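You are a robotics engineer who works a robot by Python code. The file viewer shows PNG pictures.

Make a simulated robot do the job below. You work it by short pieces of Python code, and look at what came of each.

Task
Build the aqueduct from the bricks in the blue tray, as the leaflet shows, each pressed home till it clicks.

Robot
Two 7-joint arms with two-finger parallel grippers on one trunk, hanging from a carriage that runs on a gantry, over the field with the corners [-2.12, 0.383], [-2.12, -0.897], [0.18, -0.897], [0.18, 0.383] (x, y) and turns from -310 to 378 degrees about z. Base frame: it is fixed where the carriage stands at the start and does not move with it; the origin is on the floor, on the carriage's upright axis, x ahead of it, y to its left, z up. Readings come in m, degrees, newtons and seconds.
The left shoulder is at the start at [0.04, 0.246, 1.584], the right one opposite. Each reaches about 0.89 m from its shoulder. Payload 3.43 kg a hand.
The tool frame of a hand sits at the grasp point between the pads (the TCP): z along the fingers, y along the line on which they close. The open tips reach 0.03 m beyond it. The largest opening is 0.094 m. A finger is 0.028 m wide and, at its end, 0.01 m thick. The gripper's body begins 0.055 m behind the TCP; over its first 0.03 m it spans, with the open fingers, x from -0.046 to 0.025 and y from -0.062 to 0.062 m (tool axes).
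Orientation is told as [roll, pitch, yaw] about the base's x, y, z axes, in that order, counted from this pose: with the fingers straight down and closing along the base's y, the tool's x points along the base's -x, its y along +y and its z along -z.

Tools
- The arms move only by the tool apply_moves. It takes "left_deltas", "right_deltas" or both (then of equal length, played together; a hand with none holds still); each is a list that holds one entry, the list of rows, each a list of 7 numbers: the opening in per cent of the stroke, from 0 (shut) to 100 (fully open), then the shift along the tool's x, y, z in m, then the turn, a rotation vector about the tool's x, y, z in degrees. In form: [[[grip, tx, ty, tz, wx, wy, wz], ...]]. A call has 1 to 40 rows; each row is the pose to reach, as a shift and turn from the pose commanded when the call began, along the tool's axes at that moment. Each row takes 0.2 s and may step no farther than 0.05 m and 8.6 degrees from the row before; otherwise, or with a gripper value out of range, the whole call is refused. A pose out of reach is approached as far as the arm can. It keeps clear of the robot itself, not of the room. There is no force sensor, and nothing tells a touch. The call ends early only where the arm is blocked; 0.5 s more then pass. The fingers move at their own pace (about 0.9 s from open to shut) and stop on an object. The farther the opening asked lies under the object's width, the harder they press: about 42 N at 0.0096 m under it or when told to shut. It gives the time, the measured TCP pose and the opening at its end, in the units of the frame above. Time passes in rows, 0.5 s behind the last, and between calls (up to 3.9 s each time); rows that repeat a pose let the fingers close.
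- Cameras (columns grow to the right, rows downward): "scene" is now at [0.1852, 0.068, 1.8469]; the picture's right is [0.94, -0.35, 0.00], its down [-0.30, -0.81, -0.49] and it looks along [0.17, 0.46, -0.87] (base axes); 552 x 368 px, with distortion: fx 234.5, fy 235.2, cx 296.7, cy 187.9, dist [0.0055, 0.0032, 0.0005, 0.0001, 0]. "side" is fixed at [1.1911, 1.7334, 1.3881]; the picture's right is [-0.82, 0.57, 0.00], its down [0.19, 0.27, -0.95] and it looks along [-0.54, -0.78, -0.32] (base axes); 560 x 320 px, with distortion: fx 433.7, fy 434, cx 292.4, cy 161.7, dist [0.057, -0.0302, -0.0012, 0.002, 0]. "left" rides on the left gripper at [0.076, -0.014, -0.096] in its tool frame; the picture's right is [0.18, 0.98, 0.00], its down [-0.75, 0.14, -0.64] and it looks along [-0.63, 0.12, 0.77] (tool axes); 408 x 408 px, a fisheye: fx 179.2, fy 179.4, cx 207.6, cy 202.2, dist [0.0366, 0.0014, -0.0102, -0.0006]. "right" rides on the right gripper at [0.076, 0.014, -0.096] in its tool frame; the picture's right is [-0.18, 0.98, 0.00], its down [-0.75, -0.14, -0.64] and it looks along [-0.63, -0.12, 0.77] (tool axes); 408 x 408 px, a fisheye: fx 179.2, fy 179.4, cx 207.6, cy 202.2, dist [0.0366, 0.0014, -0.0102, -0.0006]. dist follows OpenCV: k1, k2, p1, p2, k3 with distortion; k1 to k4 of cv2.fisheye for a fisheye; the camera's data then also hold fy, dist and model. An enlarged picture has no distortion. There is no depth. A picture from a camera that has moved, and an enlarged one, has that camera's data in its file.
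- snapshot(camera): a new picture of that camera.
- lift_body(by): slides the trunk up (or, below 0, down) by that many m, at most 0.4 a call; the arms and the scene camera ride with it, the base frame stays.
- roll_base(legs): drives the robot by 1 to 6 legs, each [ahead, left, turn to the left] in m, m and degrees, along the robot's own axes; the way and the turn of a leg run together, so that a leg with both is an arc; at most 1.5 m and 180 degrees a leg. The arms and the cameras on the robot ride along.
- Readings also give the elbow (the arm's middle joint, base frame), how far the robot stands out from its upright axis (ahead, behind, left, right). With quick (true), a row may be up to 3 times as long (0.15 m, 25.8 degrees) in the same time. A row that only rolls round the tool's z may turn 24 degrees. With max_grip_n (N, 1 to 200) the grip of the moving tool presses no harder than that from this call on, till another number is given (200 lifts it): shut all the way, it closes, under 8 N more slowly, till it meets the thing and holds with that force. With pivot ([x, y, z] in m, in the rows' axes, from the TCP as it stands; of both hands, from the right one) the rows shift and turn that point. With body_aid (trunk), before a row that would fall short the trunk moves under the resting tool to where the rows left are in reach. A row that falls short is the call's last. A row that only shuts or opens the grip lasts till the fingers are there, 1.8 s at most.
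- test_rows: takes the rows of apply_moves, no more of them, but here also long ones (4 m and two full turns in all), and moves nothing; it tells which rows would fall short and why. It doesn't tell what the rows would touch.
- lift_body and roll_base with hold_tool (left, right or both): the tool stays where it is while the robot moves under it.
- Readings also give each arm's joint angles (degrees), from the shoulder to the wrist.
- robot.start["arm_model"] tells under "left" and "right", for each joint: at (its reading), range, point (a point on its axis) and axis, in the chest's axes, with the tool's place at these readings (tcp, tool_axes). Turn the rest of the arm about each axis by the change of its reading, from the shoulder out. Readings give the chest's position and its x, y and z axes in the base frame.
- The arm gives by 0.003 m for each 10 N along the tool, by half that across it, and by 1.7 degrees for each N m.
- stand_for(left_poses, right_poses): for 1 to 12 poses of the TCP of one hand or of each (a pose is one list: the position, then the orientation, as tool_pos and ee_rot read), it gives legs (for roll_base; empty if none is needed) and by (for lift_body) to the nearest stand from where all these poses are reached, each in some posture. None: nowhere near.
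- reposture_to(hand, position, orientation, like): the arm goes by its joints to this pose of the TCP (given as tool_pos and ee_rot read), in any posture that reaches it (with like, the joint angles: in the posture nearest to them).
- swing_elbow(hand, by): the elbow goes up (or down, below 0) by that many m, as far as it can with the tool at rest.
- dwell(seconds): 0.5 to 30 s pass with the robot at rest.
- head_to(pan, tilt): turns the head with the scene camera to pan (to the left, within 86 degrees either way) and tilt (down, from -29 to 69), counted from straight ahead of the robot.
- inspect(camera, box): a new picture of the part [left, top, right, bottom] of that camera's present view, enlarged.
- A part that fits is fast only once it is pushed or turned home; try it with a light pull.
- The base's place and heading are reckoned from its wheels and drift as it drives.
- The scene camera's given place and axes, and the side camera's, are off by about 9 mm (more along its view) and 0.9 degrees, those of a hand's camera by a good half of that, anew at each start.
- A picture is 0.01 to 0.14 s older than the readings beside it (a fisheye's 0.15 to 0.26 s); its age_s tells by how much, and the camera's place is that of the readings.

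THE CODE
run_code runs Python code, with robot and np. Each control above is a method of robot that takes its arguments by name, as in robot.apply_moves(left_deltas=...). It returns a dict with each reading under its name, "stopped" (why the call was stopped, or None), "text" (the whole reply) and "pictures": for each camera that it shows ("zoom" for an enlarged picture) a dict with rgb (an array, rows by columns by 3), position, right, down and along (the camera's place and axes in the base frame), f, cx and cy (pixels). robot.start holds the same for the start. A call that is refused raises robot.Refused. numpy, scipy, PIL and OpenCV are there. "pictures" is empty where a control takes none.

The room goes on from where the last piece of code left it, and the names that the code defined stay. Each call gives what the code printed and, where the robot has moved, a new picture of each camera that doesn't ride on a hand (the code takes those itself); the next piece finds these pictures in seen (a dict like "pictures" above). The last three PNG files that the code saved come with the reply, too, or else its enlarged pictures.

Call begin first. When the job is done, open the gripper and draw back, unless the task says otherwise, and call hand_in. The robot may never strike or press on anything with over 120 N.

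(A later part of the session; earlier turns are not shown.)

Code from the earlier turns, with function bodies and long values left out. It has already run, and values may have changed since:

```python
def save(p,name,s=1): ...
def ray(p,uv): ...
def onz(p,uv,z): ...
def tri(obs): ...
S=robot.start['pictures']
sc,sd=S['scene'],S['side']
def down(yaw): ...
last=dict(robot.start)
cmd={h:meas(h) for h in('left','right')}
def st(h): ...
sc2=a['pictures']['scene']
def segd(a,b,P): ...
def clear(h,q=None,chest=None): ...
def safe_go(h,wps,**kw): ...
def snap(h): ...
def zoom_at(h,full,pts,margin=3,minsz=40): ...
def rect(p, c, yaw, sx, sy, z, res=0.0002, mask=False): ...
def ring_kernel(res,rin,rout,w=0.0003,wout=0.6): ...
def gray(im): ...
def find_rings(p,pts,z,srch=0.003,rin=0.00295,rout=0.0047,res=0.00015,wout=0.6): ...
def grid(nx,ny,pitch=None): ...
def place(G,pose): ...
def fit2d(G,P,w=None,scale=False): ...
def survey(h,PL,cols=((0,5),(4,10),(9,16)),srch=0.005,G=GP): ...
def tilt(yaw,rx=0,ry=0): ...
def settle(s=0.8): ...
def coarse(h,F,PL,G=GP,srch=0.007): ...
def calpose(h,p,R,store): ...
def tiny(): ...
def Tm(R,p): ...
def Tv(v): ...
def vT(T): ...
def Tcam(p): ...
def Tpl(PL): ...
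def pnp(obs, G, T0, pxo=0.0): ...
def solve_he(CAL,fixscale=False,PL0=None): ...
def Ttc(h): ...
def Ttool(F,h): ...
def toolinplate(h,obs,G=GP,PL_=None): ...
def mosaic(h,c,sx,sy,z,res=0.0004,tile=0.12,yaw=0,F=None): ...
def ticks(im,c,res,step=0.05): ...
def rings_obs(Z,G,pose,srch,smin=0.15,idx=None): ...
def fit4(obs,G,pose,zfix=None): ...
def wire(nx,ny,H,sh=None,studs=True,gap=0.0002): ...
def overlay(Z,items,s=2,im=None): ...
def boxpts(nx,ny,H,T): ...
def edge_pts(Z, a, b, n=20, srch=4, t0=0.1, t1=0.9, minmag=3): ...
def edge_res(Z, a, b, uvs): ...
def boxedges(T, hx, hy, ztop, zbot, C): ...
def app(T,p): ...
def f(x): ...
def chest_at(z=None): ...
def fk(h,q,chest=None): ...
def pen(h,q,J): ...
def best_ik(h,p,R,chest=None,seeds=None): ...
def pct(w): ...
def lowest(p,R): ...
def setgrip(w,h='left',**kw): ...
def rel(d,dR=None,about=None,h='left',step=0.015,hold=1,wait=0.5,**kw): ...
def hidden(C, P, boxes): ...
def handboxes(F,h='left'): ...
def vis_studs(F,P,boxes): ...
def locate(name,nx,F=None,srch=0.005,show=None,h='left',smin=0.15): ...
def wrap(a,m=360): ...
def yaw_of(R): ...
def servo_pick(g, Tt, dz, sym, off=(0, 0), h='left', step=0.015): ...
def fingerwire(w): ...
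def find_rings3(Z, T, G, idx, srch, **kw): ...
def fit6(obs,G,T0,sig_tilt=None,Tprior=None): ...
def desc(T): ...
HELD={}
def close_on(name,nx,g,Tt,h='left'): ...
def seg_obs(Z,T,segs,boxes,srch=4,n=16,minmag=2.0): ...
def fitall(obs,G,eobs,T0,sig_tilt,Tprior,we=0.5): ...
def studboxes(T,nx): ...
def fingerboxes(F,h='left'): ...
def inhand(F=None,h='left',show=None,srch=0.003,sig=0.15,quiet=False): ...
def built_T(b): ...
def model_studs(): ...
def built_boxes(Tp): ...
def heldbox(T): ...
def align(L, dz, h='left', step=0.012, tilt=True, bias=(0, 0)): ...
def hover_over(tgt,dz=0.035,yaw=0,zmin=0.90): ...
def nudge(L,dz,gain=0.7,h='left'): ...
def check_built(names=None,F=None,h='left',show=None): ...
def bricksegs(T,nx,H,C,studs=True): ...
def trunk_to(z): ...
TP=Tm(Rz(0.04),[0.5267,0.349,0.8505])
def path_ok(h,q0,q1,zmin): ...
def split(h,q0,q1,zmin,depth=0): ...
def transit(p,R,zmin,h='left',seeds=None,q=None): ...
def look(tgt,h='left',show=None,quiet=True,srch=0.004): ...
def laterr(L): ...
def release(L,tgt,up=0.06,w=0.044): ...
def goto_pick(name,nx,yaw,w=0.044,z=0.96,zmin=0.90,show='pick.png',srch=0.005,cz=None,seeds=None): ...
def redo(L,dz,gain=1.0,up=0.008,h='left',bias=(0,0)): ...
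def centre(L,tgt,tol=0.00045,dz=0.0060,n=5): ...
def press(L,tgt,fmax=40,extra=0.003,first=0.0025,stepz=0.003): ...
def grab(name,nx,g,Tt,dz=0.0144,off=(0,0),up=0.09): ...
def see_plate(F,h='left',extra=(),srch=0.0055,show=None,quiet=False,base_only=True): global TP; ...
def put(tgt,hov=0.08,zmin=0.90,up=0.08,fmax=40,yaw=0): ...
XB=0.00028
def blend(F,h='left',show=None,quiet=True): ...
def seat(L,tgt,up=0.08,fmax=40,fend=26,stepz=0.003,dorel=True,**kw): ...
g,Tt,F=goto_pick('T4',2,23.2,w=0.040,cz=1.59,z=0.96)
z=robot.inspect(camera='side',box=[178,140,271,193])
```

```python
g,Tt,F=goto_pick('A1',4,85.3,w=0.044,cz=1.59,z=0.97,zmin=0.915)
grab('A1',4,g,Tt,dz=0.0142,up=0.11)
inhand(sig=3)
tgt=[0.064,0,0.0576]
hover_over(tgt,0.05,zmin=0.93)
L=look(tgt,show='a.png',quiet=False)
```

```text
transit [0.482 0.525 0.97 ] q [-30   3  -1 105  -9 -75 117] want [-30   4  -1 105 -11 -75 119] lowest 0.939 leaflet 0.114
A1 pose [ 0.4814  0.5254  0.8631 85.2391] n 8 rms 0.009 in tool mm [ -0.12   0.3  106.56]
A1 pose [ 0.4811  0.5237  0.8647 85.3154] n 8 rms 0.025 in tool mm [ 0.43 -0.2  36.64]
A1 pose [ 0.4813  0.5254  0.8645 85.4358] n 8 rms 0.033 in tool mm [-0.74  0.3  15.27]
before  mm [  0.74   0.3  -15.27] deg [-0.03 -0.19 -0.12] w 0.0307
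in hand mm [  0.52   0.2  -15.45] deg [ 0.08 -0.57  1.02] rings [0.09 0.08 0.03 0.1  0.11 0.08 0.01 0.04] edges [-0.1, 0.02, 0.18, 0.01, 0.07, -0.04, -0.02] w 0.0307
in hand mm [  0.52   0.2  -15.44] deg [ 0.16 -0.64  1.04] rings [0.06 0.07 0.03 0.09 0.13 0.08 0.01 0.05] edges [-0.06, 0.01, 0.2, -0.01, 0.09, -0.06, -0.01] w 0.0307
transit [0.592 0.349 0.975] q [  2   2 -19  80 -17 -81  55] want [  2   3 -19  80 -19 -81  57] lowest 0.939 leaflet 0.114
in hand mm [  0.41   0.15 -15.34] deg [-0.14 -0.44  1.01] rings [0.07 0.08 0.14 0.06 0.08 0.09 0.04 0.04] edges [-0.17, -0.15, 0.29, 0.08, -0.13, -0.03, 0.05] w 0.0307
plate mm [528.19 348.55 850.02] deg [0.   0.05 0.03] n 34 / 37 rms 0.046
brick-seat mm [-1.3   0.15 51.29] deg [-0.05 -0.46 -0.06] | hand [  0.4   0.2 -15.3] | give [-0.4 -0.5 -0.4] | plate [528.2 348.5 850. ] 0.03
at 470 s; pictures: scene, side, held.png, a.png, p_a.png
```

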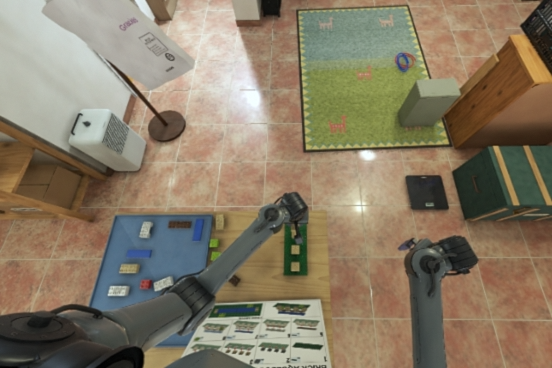

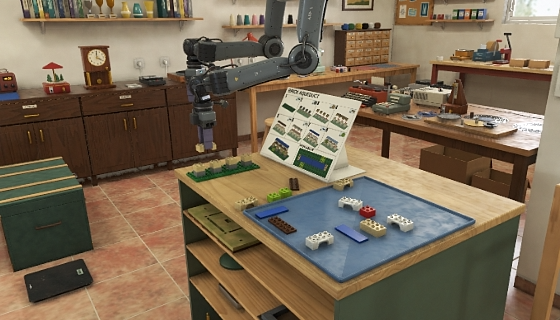

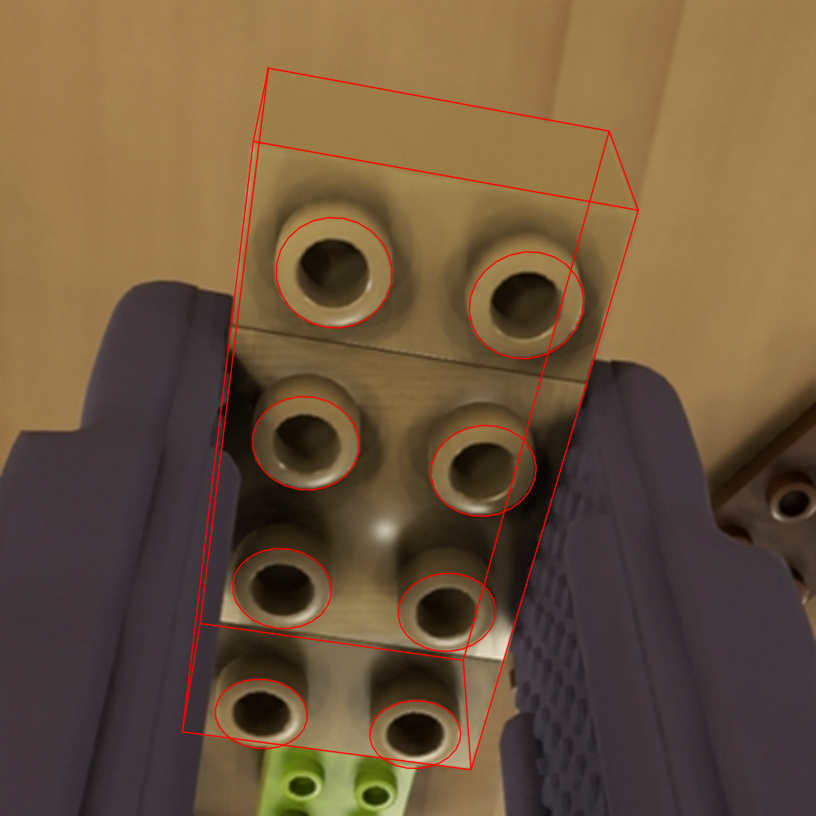

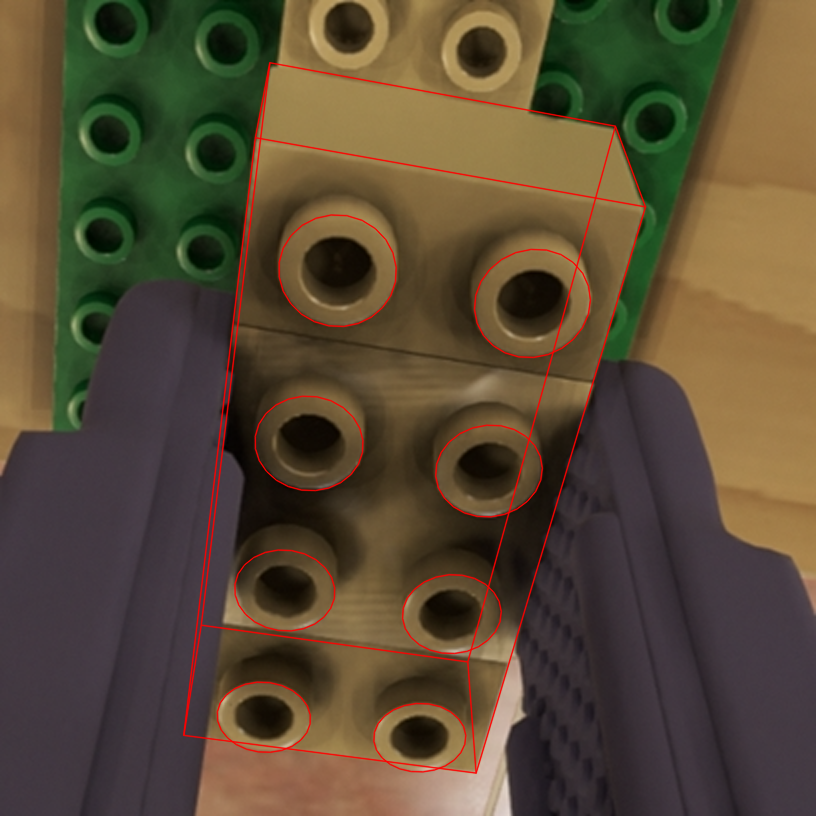

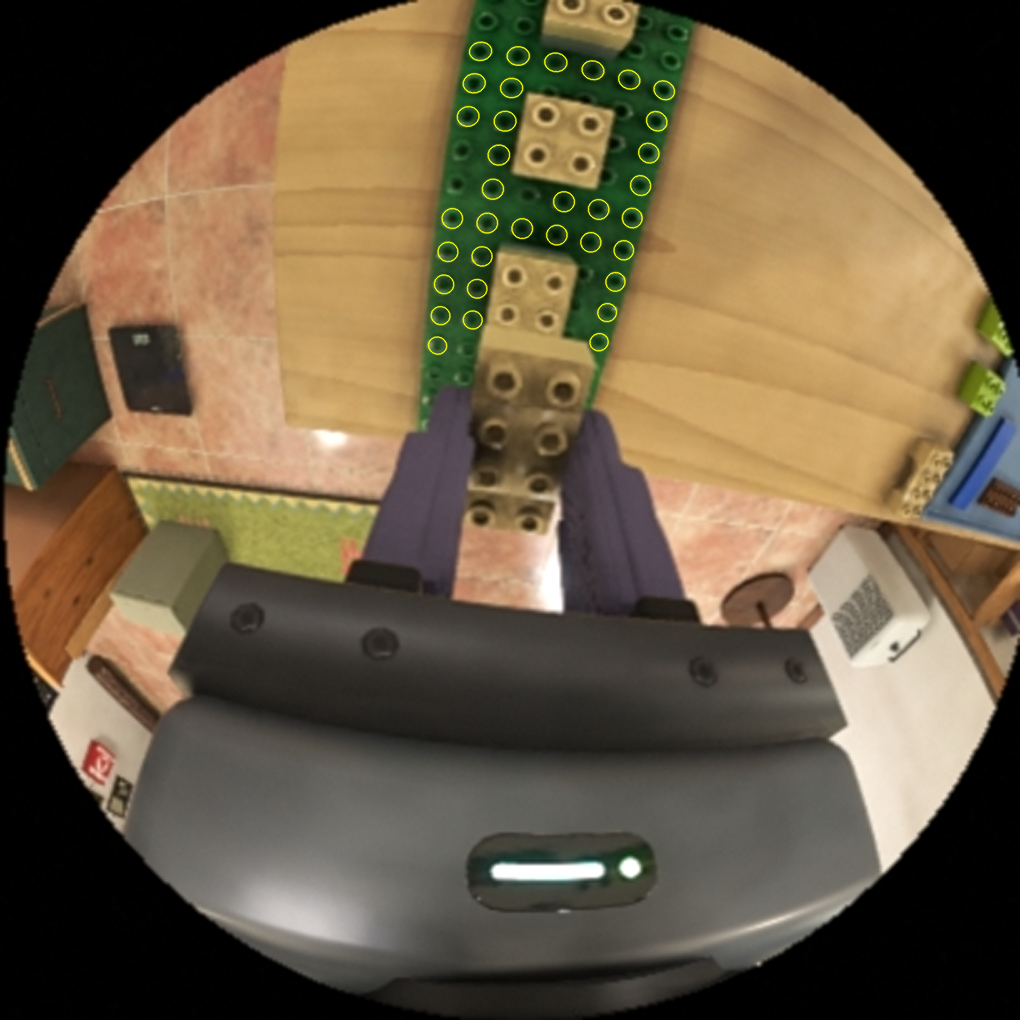

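```python
print(seat(L,tgt,up=0.06,fend=30))
```

```text
brick-seat mm [-0.28  1.5  16.01] deg [ 0.01  0.05 -0.1 ] | hand [  0.5   0.2 -15.4] | give [ 0.3  1.2 -0.1] | plate [529.9 349.3 850.8] 0.13
brick-seat mm [ 1.02 -0.5   7.47] deg [-0.02  0.16 -0.13] | hand [  0.4   0.2 -15.4] | give [ 1.1 -0.2  0. ] | plate [528.8 348.4 850.5] 0.05
brick-seat mm [-0.25 -1.29  9.17] deg [-0.02  0.13 -0.14] | hand [  0.4   0.2 -15.4] | give [ 0.9 -0.8  1.6] | plate [529.5 348.7 851.6] 0.03
brick-seat mm [ 0.08 -0.09  3.08] deg [-0.02  0.15 -0.05] | hand [  0.4   0.2 -15.4] | give [ 0.7 -0.2  2.3] | plate [529.2 348.4 850.7] 0.07
brick-seat mm [ 0.12 -0.09  0.49] deg [ 0.03  0.27 -0.03] | hand [  0.4   0.2 -15.3] | give [ 0.7 -0.9  2.5] | plate [528.7 347.6 849.9] 0.11
brick-seat mm [ 0.   -0.14  0.41] deg [ 0.08  0.12 -0.01] | hand [  0.4   0.2 -15.3] | give [ 2.  -1.5 10.3] | plate [530.3 348.5 849.2] 0.01
home, pressed with about 30 N
plate mm [531.23 347.83 849.3 ] deg [ 0.01  0.02 -0.14] n 29 / 33 rms 0.075
   A1 off seat mm [ 0.18 -0.02  0.02] deg [-0.07 -0.27 -0.05] n 8 e 0.06 in tool [  2.    -1.31 -35.36]
True
at 486 s; pictures: scene, side, done.png
```

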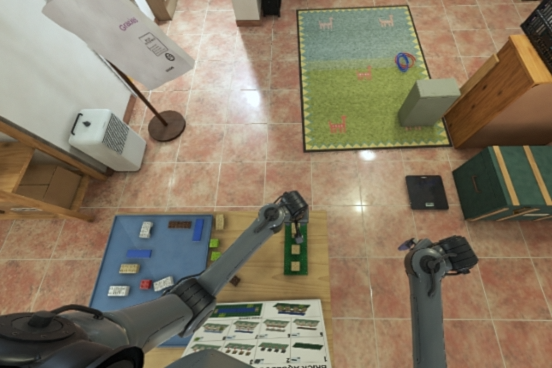

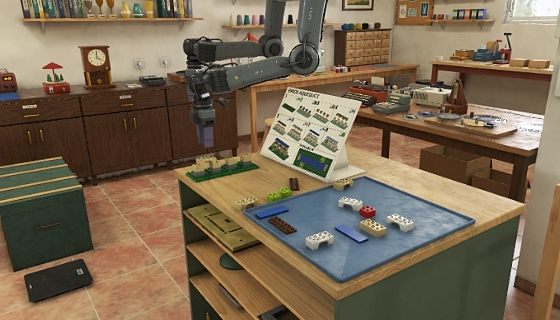

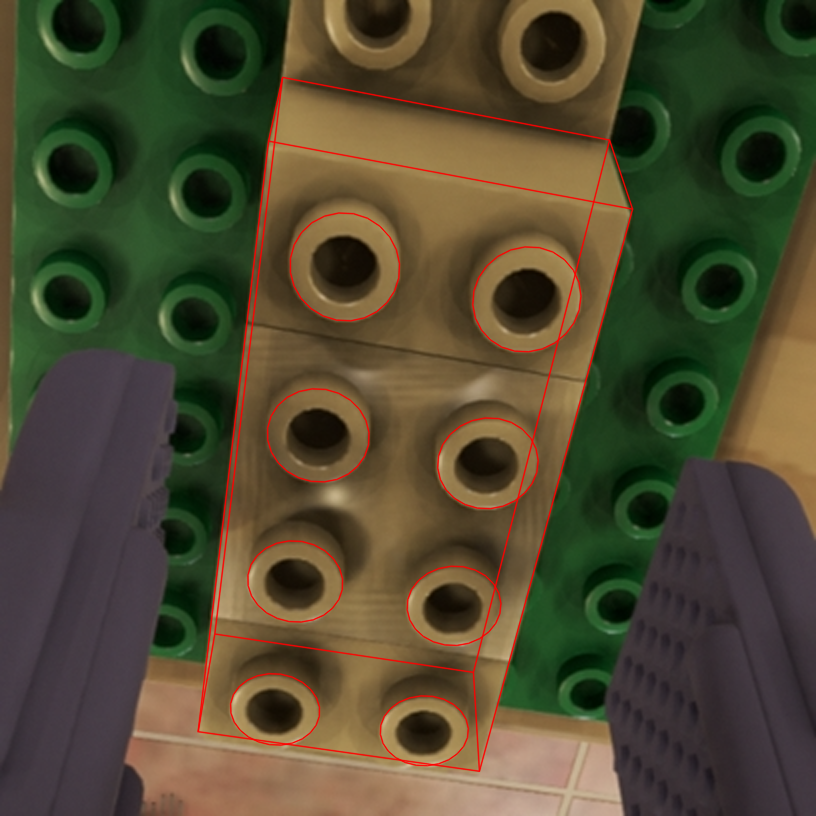

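```python
g,Tt,F=goto_pick('A2',4,6.3,w=0.040,cz=1.59,z=0.95,zmin=0.915)
c=[0.60,0.70];im,tl,_=mosaic('left',c,0.14,0.10,0.852,res=0.0002,tile=0.08,F=F);save(ticks(im,c,0.0002,0.02),'m1.png');print(F['position'])
z=robot.inspect(camera='side',box=[225,185,318,238]);save(z['pictures']['zoom'],'z1.png',2);ZS=z['pictures']['zoom']
```

```text
transit [0.617 0.675 0.951] q [ -9   3  32  84 -32 -75  27] want [-10   3  32  84 -31 -75  26] lowest 0.921 leaflet 0.140
A2 pose [0.6158 0.674  0.8639 6.2159] n 8 rms 0.010 in tool mm [-0.25 -0.57 87.5 ]
[0.5447 0.6533 1.0446]
at 489 s; pictures: scene, side, pick.png, m1.png, z1.png
```

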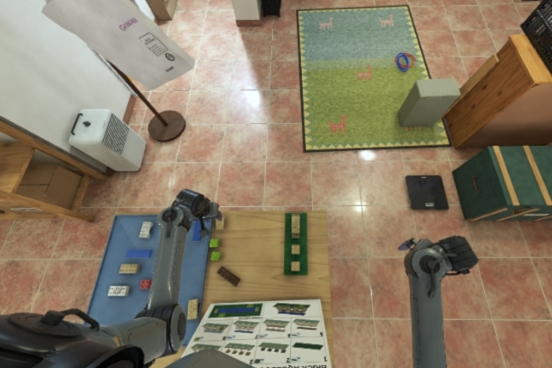

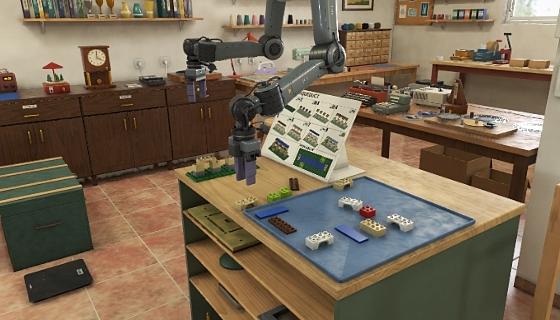

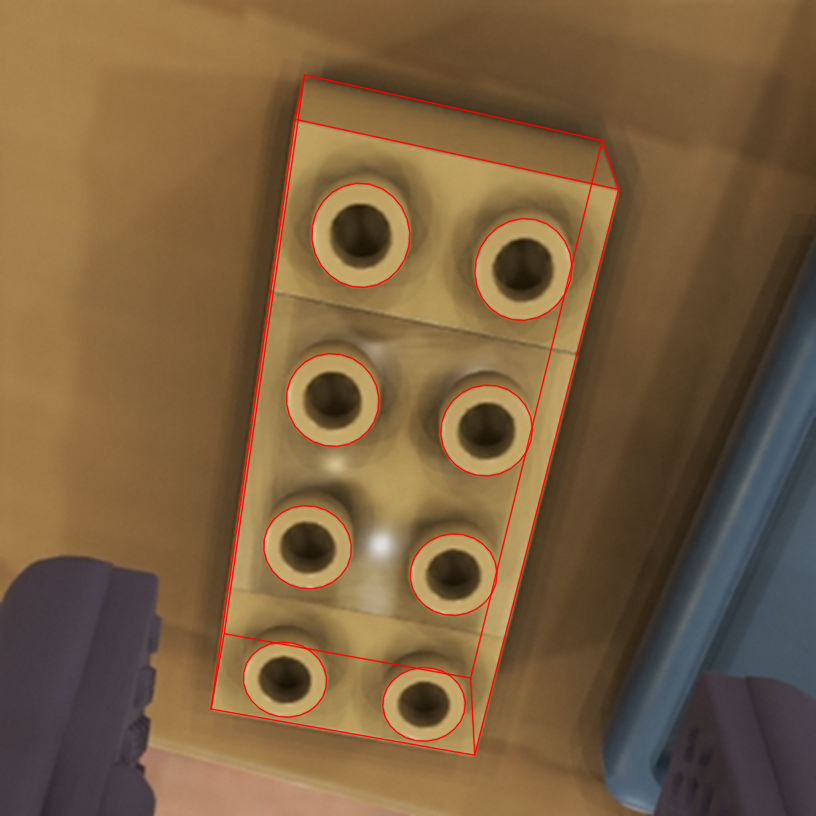

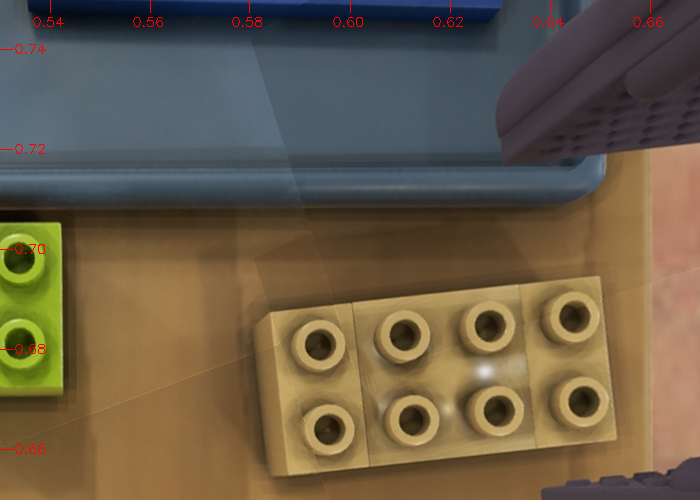

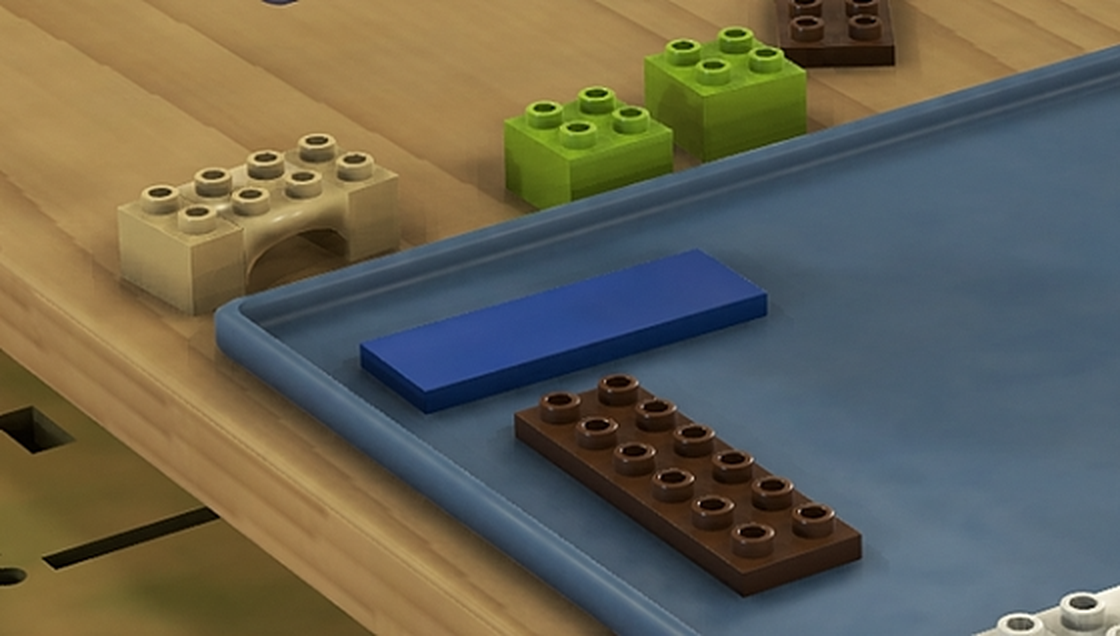

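```python
grab('A2',4,g,Tt,dz=0.0148,off=(0,-0.0005),up=0.12)
tgt=[0.0,0,0.0576]
hover_over(np.array(tgt)+[-0.002,0,0],0.05,zmin=0.935)
L=look(tgt,quiet=False)
align(L,0.028,bias=(-0.0025,0));L=look(tgt)
align(L,0.014,bias=(-0.002,0));L=look(tgt,show='a.png')
```

```text
A2 pose [0.6163 0.6733 0.8633 6.1481] n 8 rms 0.031 in tool mm [-0.84  0.5  36.12]
A2 pose [0.6164 0.6743 0.8636 6.2422] n 8 rms 0.039 in tool mm [ 0.77 -0.14 14.81]
before  mm [ -0.77  -0.14 -14.81] deg [-0.26 -0.19 -0.01] w 0.0307
in hand mm [ -0.56   0.19 -14.75] deg [-0.23 -0.44  0.19] rings [0.05 0.06 0.07 0.07 0.11 0.12 0.03 0.03] edges [-0.01, -0.13, 0.03, 0.04, 0.08, -0.03, 0.2] w 0.0307
transit [0.53  0.348 0.972] q [ -7   4 -26  88  -3 -80  49] want [ -6   4 -26  88  -3 -81  50] lowest 0.942 leaflet 0.137
in hand mm [ -0.61   0.18 -14.67] deg [-0.33 -0.42  0.24] rings [0.07 0.07 0.12 0.05 0.08 0.12 0.05 0.04] edges [-0.12, -0.16, 0.31, 0.07, -0.12, -0.02, 0.05] w 0.0307
plate mm [530.59 347.79 851.07] deg [-0.03  0.1   0.02] n 31 / 31 rms 0.050
brick-seat mm [-1.9  -0.63 48.71] deg [-0.18 -0.54  0.2 ] | hand [ -0.6   0.2 -14.7] | give [-0.4 -0.8  0.2] | plate [530.6 347.8 851.1] 0.02
brick-seat mm [-3.28 -0.72 27.25] deg [-0.41 -0.   -0.33] | hand [ -0.6   0.2 -14.6] | give [-1.6 -1.8 -0.8] | plate [531.4 348.3 850.3] -0.07
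brick-seat mm [-1.28  0.18 14.46] deg [0.38 0.04 0.21] | hand [ -0.6   0.2 -14.7] | give [-0.8 -1.3 -0.3] | plate [531.2 348.7 851.2] -0.15
at 503 s; pictures: scene, side, held.png, a.png, p_a.png
```

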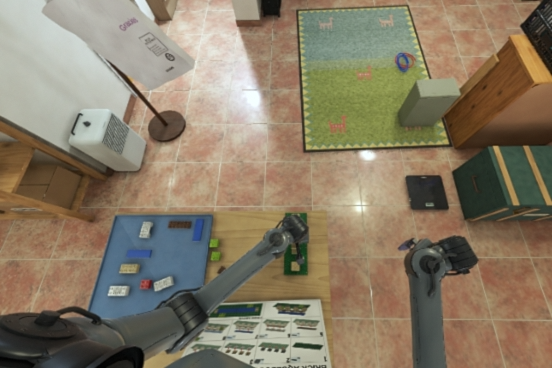

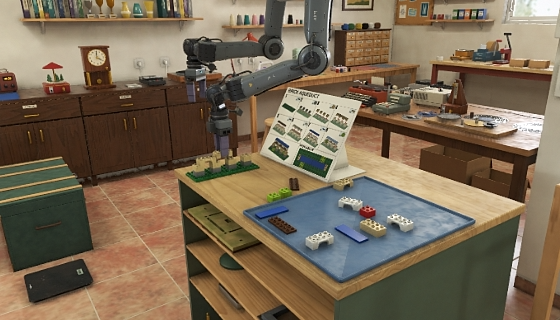

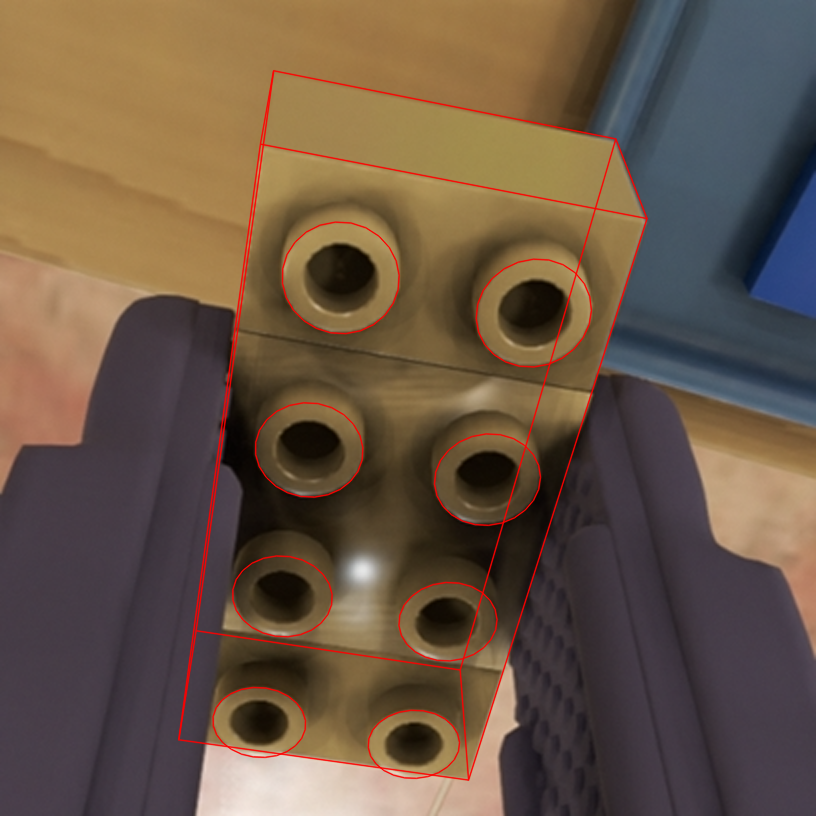

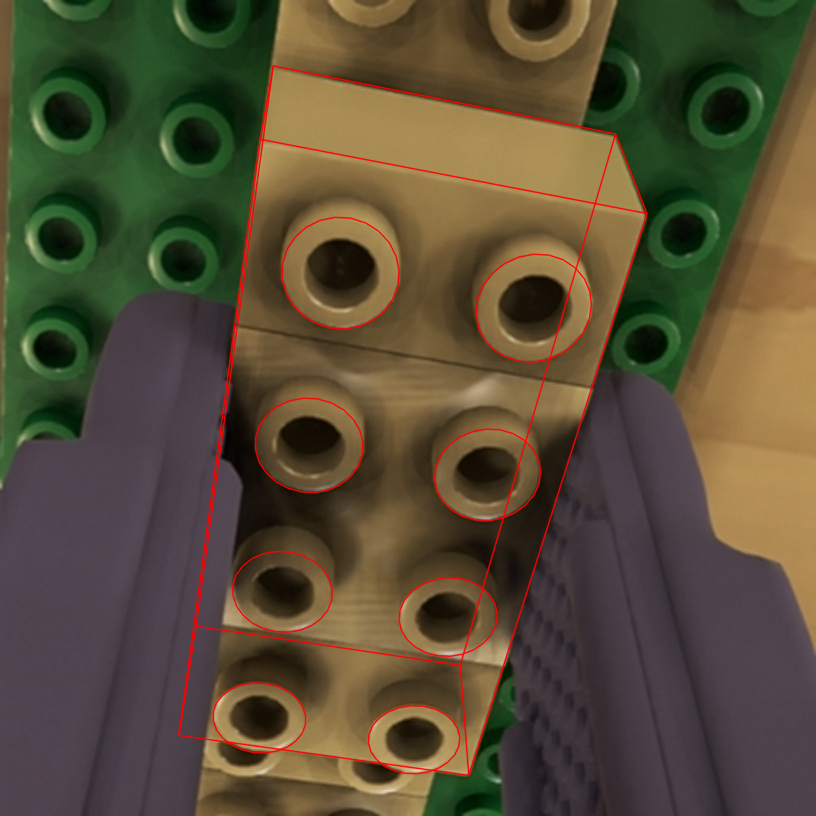

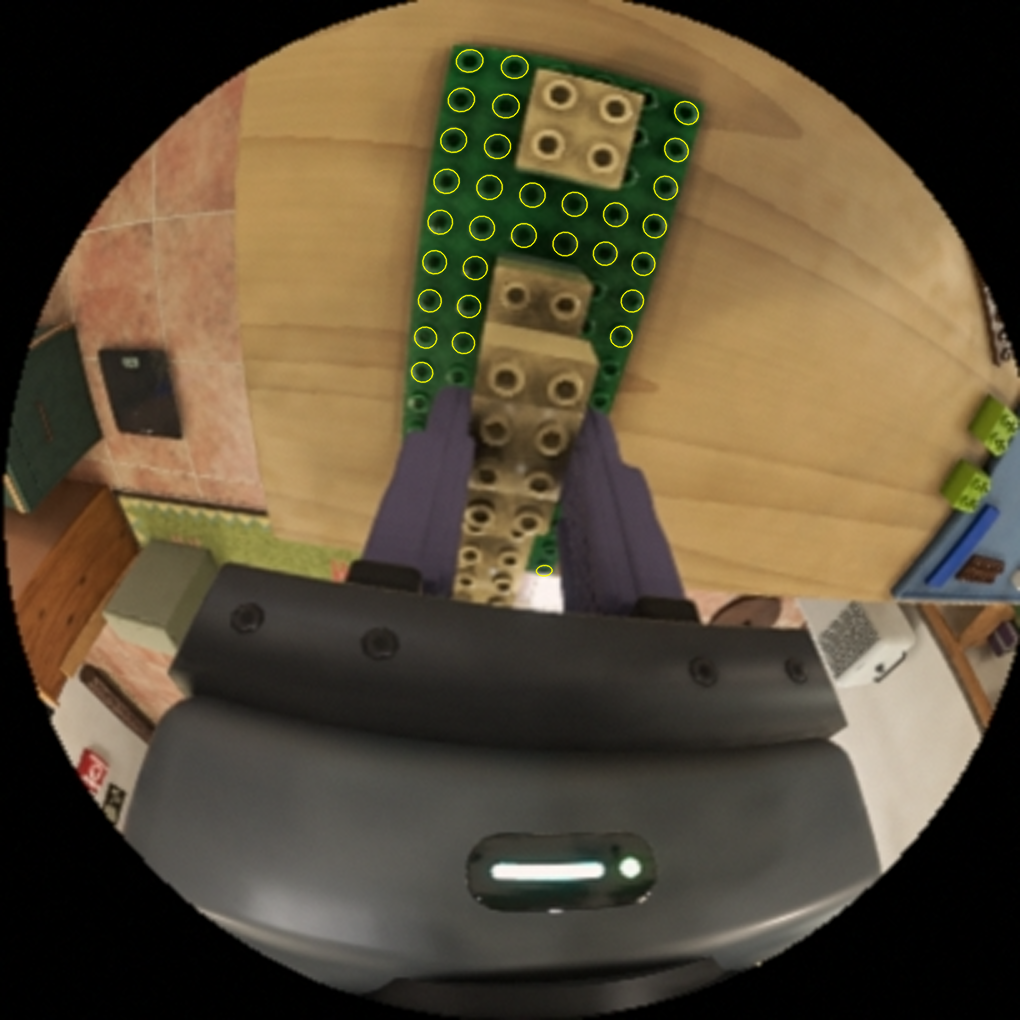

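```python
ok=seat(L,tgt,fend=30,dorel=False);print(ok)
if ok:
    def toz(z,**k): rel([0,0,z-cmd['left'][0][2]],step=0.003,**k)
    toz(Z0+0.002);L=look(tgt,quiet=False)
    if L['E'][2,3]<0.0007:
        rel([-0.004,0,0],step=0.002);TP[0,3]-=0.004;L=look(tgt)
        rel([-0.004,0,0],step=0.002);TP[0,3]-=0.004;L=look(tgt)
    toz(Z0-0.007);L=look(tgt)
    L['give'][2]=0.007;release(L,tgt,up=0.06)
```

```text
brick-seat mm [-1.04 -0.15  8.  ] deg [-0.23  0.05  0.18] | hand [ -0.6   0.2 -14.6] | give [-1.3 -1.4  0.6] | plate [531.  348.5 851.8] -0.06
brick-seat mm [0.08 0.72 7.32] deg [-0.07  0.03  0.17] | hand [ -0.6   0.2 -14.7] | give [-0.8 -1.1 -0. ] | plate [531.4 347.7 849.7] -0.02
brick-seat mm [-0.03 -0.1   3.62] deg [-0.15  0.01 -0.06] | hand [ -0.6   0.2 -14.6] | give [-1.  -1.1  1.7] | plate [530.4 348.2 851.2] -0.21
brick-seat mm [ 0.03 -0.08  3.08] deg [-0.25  0.08 -0.1 ] | hand [ -0.6   0.2 -14.6] | give [-1.5 -1.7  4.3] | plate [530.4 348.3 851.1] -0.19
brick-seat mm [ 0.02 -0.03  0.48] deg [-0.25  0.11 -0.08] | hand [ -0.6   0.2 -14.6] | give [-0.1 -1.9  4.9] | plate [531.7 347.5 851.1] -0.21
brick-seat mm [-0.02 -0.14  0.27] deg [-0.08 -0.09 -0.06] | hand [ -0.6   0.2 -14.6] | give [ 0.1 -1.2  9.5] | plate [532.2 349.  851. ] -0.18
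home, pressed with about 29 N
True
in hand mm [ -0.65   0.17 -14.61] deg [-0.33 -0.41  0.28] rings [0.07 0.05 0.12 0.05 0.08 0.12 0.06 0.04] edges [-0.09, -0.17, 0.32, 0.17, -0.11, -0.03, 0.04] w 0.0307
plate mm [530.43 347.61 852.6 ] deg [-0.03  0.2  -0.34] n 27 / 30 rms 0.062
brick-seat mm [-0.04 -0.17  0.29] deg [-0.05 -0.1  -0.06] | hand [ -0.6   0.2 -14.6] | give [-0.8 -2.   0. ] | plate [530.4 347.6 852.6] -0.34
brick-seat mm [-0.07 -0.1   0.34] deg [-0.12 -0.13 -0.07] | hand [ -0.6   0.2 -14.6] | give [-1.3 -2.   0.1] | plate [526.5 347.1 852.5] -0.19
brick-seat mm [-0.11 -0.12  0.34] deg [-0.09 -0.14 -0.05] | hand [ -0.7   0.2 -14.6] | give [-1.5 -0.5 -0. ] | plate [521.9 348.7 852.4] -0.25
brick-seat mm [-0.06 -0.13  0.35] deg [-0.1  -0.08 -0.1 ] | hand [ -0.7   0.2 -14.6] | give [-0.7 -1.4  7.4] | plate [522.4 347.8 850.2] -0.29
plate mm [522.38 347.58 850.74] deg [-0.16 -0.01 -0.22] n 31 / 33 rms 0.063
   A2 off seat mm [ 0.22 -0.21 -0.18] deg [-0.01 -0.21 -0.17] n 8 e 0.05 in tool [  0.35  -0.11 -36.41]
at 525 s; pictures: scene, side, done.png
```

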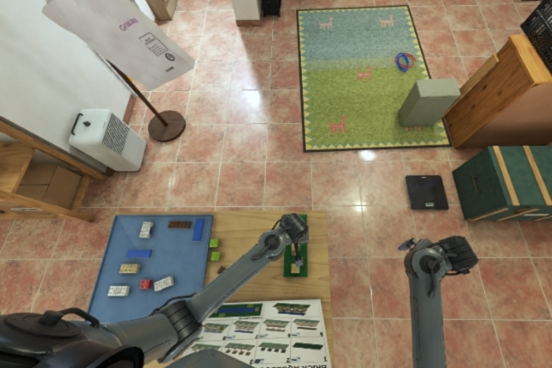

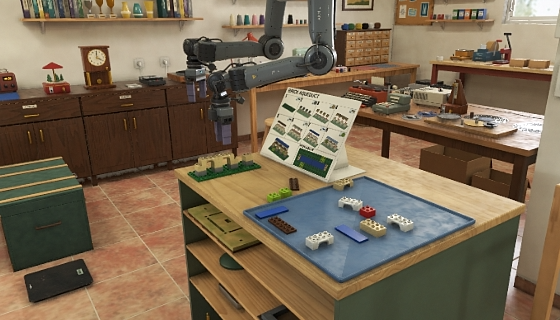

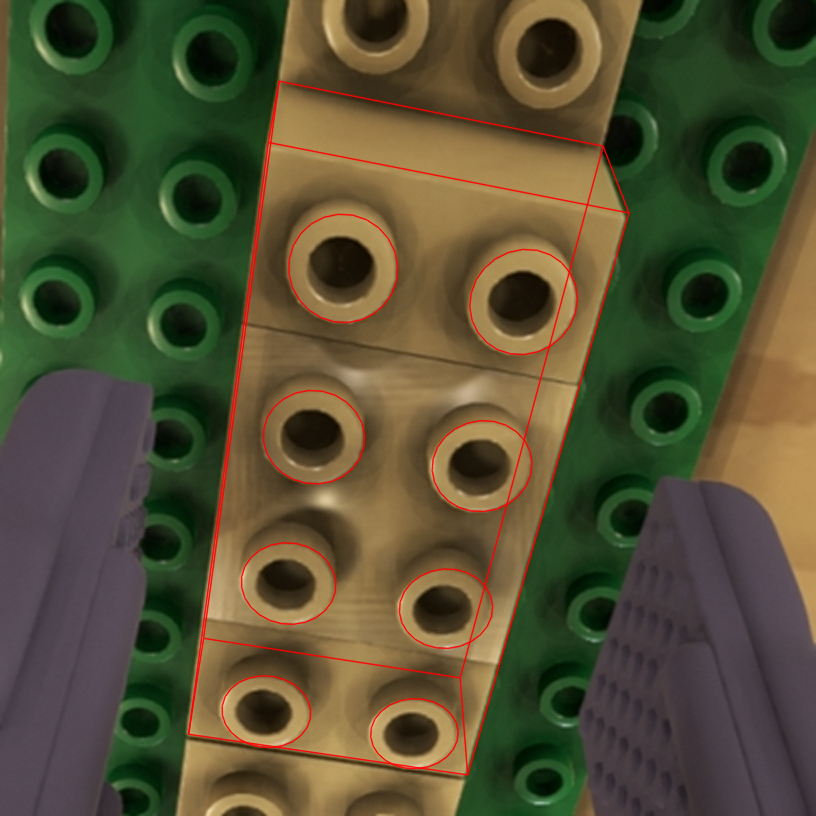

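```python
setgrip(0.074)
transit([0.42,0.76,1.02],down(80),0.935)
Fa=snap('left');save(Fa,'l.png',2.5)
for cz in(1.59,1.62):
    for y in(95.3,-84.7,5.3):
        for z in(0.88,0.95):
            q,c=best_ik('left',np.array([0.2845,0.734,z]),down(y),chest_at(cz),seeds=[[-45,10,30,100,-45,-50,130],[-45,56,-38,97,0,-30,85],[-45,30,0,100,-20,-40,-50],[10,0,130,100,40,-50,-30]])
            print(cz,y,z,np.round(q).astype(int),round(c,1),{k:float(v) for k,v in clear('left',q,chest_at(cz)).items()})
```

```text
transit [0.516 0.537 1.005] q [-26   1   9 108 -33 -81  88] want [-25   1  10 108 -39 -81  93] lowest 0.950 leaflet 0.114
transit [0.42 0.76 1.02] q [-42   6  42 110 -71 -58 138] want [-42   7  42 110 -71 -57 138] lowest 0.965 leaflet 0.115
1.59 95.3 0.88 [-52   3  20  89 -22 -37 120] 0.6 {'up': 0.214, 'fore': 0.053, 'wrist': 0.047, 'hand': -0.014, 'cam': 0.02}
1.59 95.3 0.95 [  16   68 -122  106   17  -36 -153] 1.7 {'up': 0.404, 'fore': 0.144, 'wrist': 0.081, 'hand': 0.013, 'cam': 0.057}
1.59 -84.7 0.88 [-45  47 -33  90  -3 -29  -8] 0.2 {'up': 0.307, 'fore': 0.092, 'wrist': 0.047, 'hand': -0.014, 'cam': 0.1}
1.59 -84.7 0.95 [-45  64 -45 106   4 -34   6] 0.3 {'up': 0.384, 'fore': 0.133, 'wrist': 0.081, 'hand': 0.013, 'cam': 0.117}
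1.59 5.3 0.88 [-45  47 -33  90  -3 -29  82] 0.2 {'up': 0.307, 'fore': 0.092, 'wrist': 0.047, 'hand': -0.014, 'cam': 0.018}
1.59 5.3 0.95 [-45  64 -45 106   4 -34  96] 0.3 {'up': 0.384, 'fore': 0.133, 'wrist': 0.081, 'hand': 0.013, 'cam': 0.018}
1.62 95.3 0.88 [-48   4  19  82 -20 -34 117] 0.2 {'up': 0.221, 'fore': 0.055, 'wrist': 0.047, 'hand': -0.014, 'cam': 0.02}
1.62 95.3 0.95 [  16   63 -123   99   16  -35 -149] 1.3 {'up': 0.412, 'fore': 0.145, 'wrist': 0.081, 'hand': 0.013, 'cam': 0.057}
1.62 -84.7 0.88 [-46  37 -24  83  -7 -26 -18] 0.2 {'up': 0.289, 'fore': 0.086, 'wrist': 0.047, 'hand': -0.014, 'cam': 0.1}
1.62 -84.7 0.95 [-45  58 -41 100   1 -32   1] 0.3 {'up': 0.381, 'fore': 0.131, 'wrist': 0.081, 'hand': 0.013, 'cam': 0.117}
1.62 5.3 0.88 [-46  37 -24  83  -7 -26  72] 0.2 {'up': 0.289, 'fore': 0.086, 'wrist': 0.047, 'hand': -0.014, 'cam': 0.018}
1.62 5.3 0.95 [-45  58 -41 100   1 -32  91] 0.3 {'up': 0.381, 'fore': 0.131, 'wrist': 0.081, 'hand': 0.013, 'cam': 0.018}
at 530 s; pictures: scene, side, l.png
```

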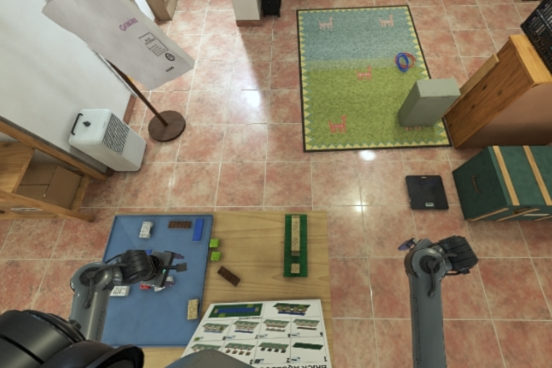

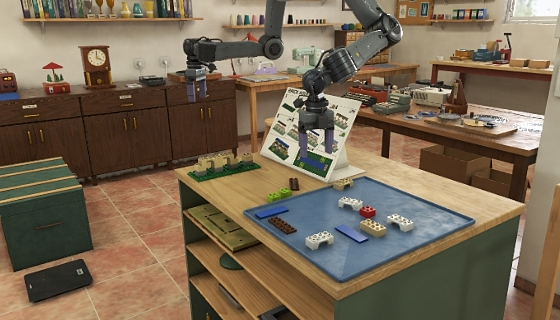

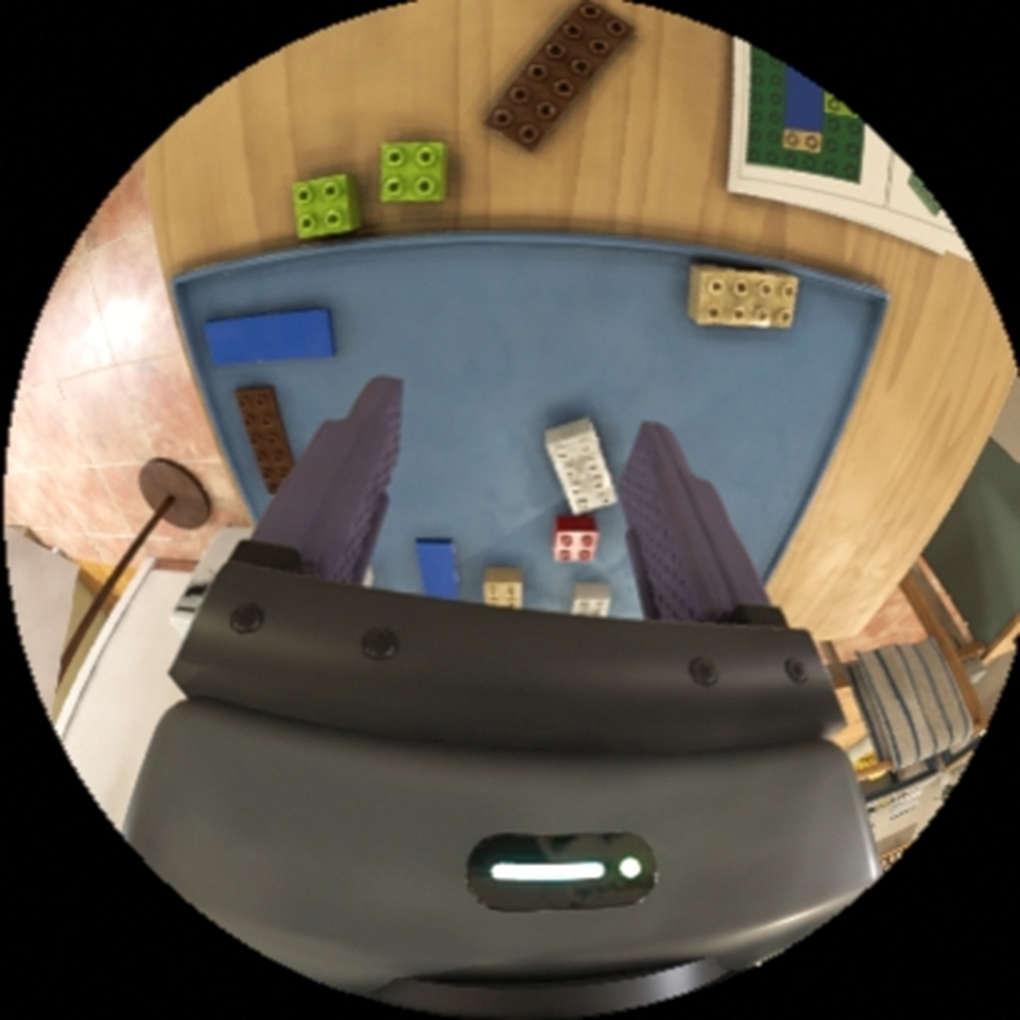

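```python
pb=onz(Fa,np.array([729,191])/2.5-0.3,0.846)[0];print('bottom corner',pb,'other bottom pt',onz(Fa,np.array([734,40])/2.5-0.3,0.846)[0])
def ony(p,uv,y):
    d=ray(p,uv)[0];o=np.array(p['position']);return o+d*(y-o[1])/d[1]
print('edge pts',[ony(Fa,np.array(u)/2.5-0.3,pb[1]) for u in((860,222),(968,262))])
ZS=robot.inspect(camera='side',box=[255,80,375,195])['pictures']['zoom'];save(ZS,'z1.png',2)
hs=robot.snapshot(camera='scene')['pictures']['scene']
print('top corner',tri([(sc,(240,160)),(sc2,(180,334)),(S['side'],(362,102))]))
```

```text
bottom corner [0.3004 0.6735 0.846 ] other bottom pt [0.305 0.577 0.846]
edge pts [array([0.2642, 0.6735, 0.9227]), array([0.255 , 0.6735, 0.985 ])]
top corner (array([0.1591, 0.6591, 1.0994]), [0.00933620817996487, 0.008607459405447082, 0.008190651900163685])
at 530 s; pictures: z1.png
```

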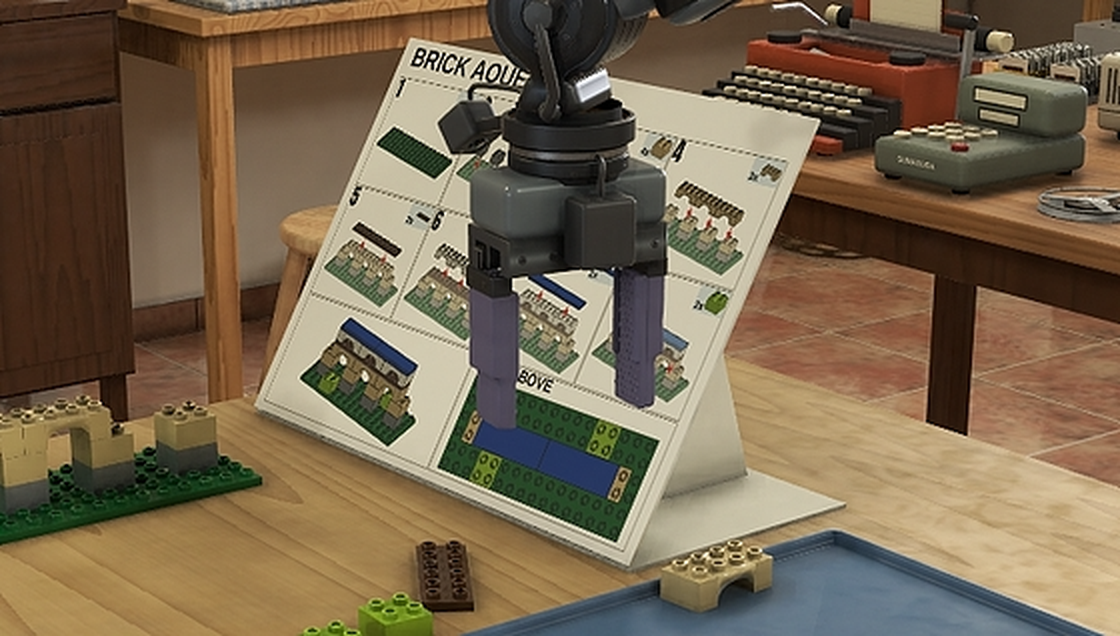

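```python
LEAF=np.array([[0.324,0.235,0.84],[0.304,0.675,0.84],[0.155,0.669,1.102],[0.172,0.222,1.102]])
_u,_v=np.meshgrid(np.linspace(0,1,46),np.linspace(0,1,31))
LP=((1-_v)[...,None]*((1-_u)[...,None]*LEAF[0]+_u[...,None]*LEAF[1])+_v[...,None]*((1-_u)[...,None]*LEAF[3]+_u[...,None]*LEAF[2])).reshape(-1,3)
HB={'body':([-0.048,-0.063,-0.105],[0.027,0.063,-0.055]),'neck':([-0.04,-0.04,-0.15],[0.04,0.04,-0.105]),'cam':([0.03,-0.036,-0.135],[0.105,0.008,-0.085]),'fing':([-0.015,-0.045,-0.055],[0.015,0.045,0.03])}
def handclear(p,R,P):
    l=(P-p)@R
    return {k:round(float(np.linalg.norm(np.maximum(np.maximum(np.array(lo)-l,l-np.array(hi)),0),axis=1).min()),3) for k,(lo,hi) in HB.items()}
def clear(h,q=None,chest=None):
    q=last[h+'_joint angles'] if q is None else q
    p,R,J=fk(h,q,chest)
    return dict(up=round(float(segd(J[1],J[3],LP))-0.06,3),fore=round(float(segd(J[3],J[4],LP))-0.06,3),wrist=round(float(segd(J[4],J[5],LP))-0.06,3),**handclear(p,R,LP))
for z in(0.885,0.92,0.96,1.0): print(z,handclear(np.array([0.2845,0.734,z]),down(5.3),LP))
setgrip(0.042)
transit([0.34,0.78,1.0],down(5.3),0.935,seeds=[[-45,56,-38,97,0,-30,85]])
print(clear('left'));st('left')
```

```text
0.885 {'body': 0.014, 'neck': 0.032, 'cam': 0.019, 'fing': 0.014}
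0.92 {'body': 0.031, 'neck': 0.047, 'cam': 0.018, 'fing': 0.014}
0.96 {'body': 0.051, 'neck': 0.066, 'cam': 0.018, 'fing': 0.023}
1.0 {'body': 0.071, 'neck': 0.085, 'cam': 0.025, 'fing': 0.041}
transit [0.34 0.78 1.  ] q [-48  81 -42 113   1 -29 109] want [-45  81 -46 112   1 -29 109] lowest 0.946 leaflet 0.081
{'up': 0.436, 'fore': 0.23, 'wrist': 0.173, 'body': 0.128, 'neck': 0.147, 'cam': 0.092, 'fing': 0.106}
left pos [0.3379 0.7803 0.9996] rpy [0.  0.1 5.2] err mm [0. 0. 0.] w 0.0417 q [-47.9, 81.0, -42.3, 112.6, 0.6, -28.6, 108.8] elb [0.3742, 0.9209, 1.5211]
at 535 s; pictures: scene, side
```

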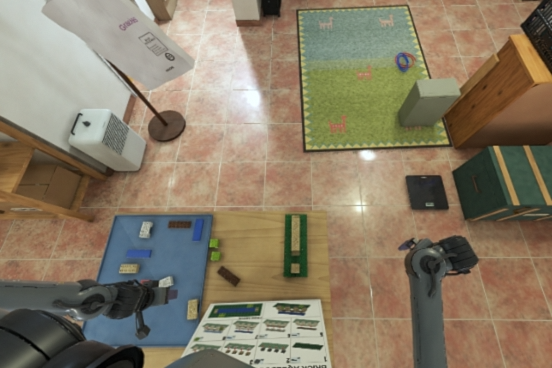

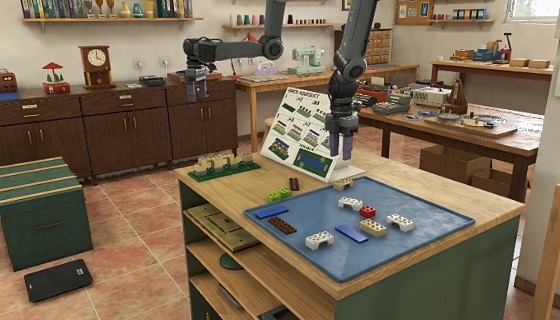

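```python
g,Tt,F=locate('A3',4,show='pick.png')
save(overlay(F,[([np.linspace(LEAF[1],LEAF[2],20),np.linspace(LEAF[0],LEAF[1],30)],np.eye(4),(255,0,0))],2),'l0.png')
safe_go('left',[([0.30,0.75,0.97],down(5.3))],step=0.015,hold=1);settle();st('left');print(clear('left'))
g,Tt,F=locate('A3',4)
save(overlay(F,[([np.linspace(LEAF[1],LEAF[2],20),np.linspace(LEAF[0],LEAF[1],30)],np.eye(4),(255,0,0))],2),'l1.png')
```

```text
A3 pose [0.2844 0.735  0.8682 5.6611] n 8 rms 0.011 in tool mm [ 58.48 -39.54 132.87]
left pos [0.3016 0.7505 0.9708] rpy [0.  0.1 5.2] err mm [1.6 0.5 0.8] w 0.0417 q [-44.3, 71.3, -47.1, 109.5, 3.4, -32.9, 101.2] elb [0.3373, 0.9159, 1.481]
{'up': 0.409, 'fore': 0.172, 'wrist': 0.116, 'body': 0.073, 'neck': 0.091, 'cam': 0.039, 'fing': 0.05}
A3 pose [0.2839 0.735  0.8669 5.6756] n 8 rms 0.008 in tool mm [ 17.98 -12.91 103.36]
at 537 s; pictures: scene, side, pick.png, l0.png, l1.png
```

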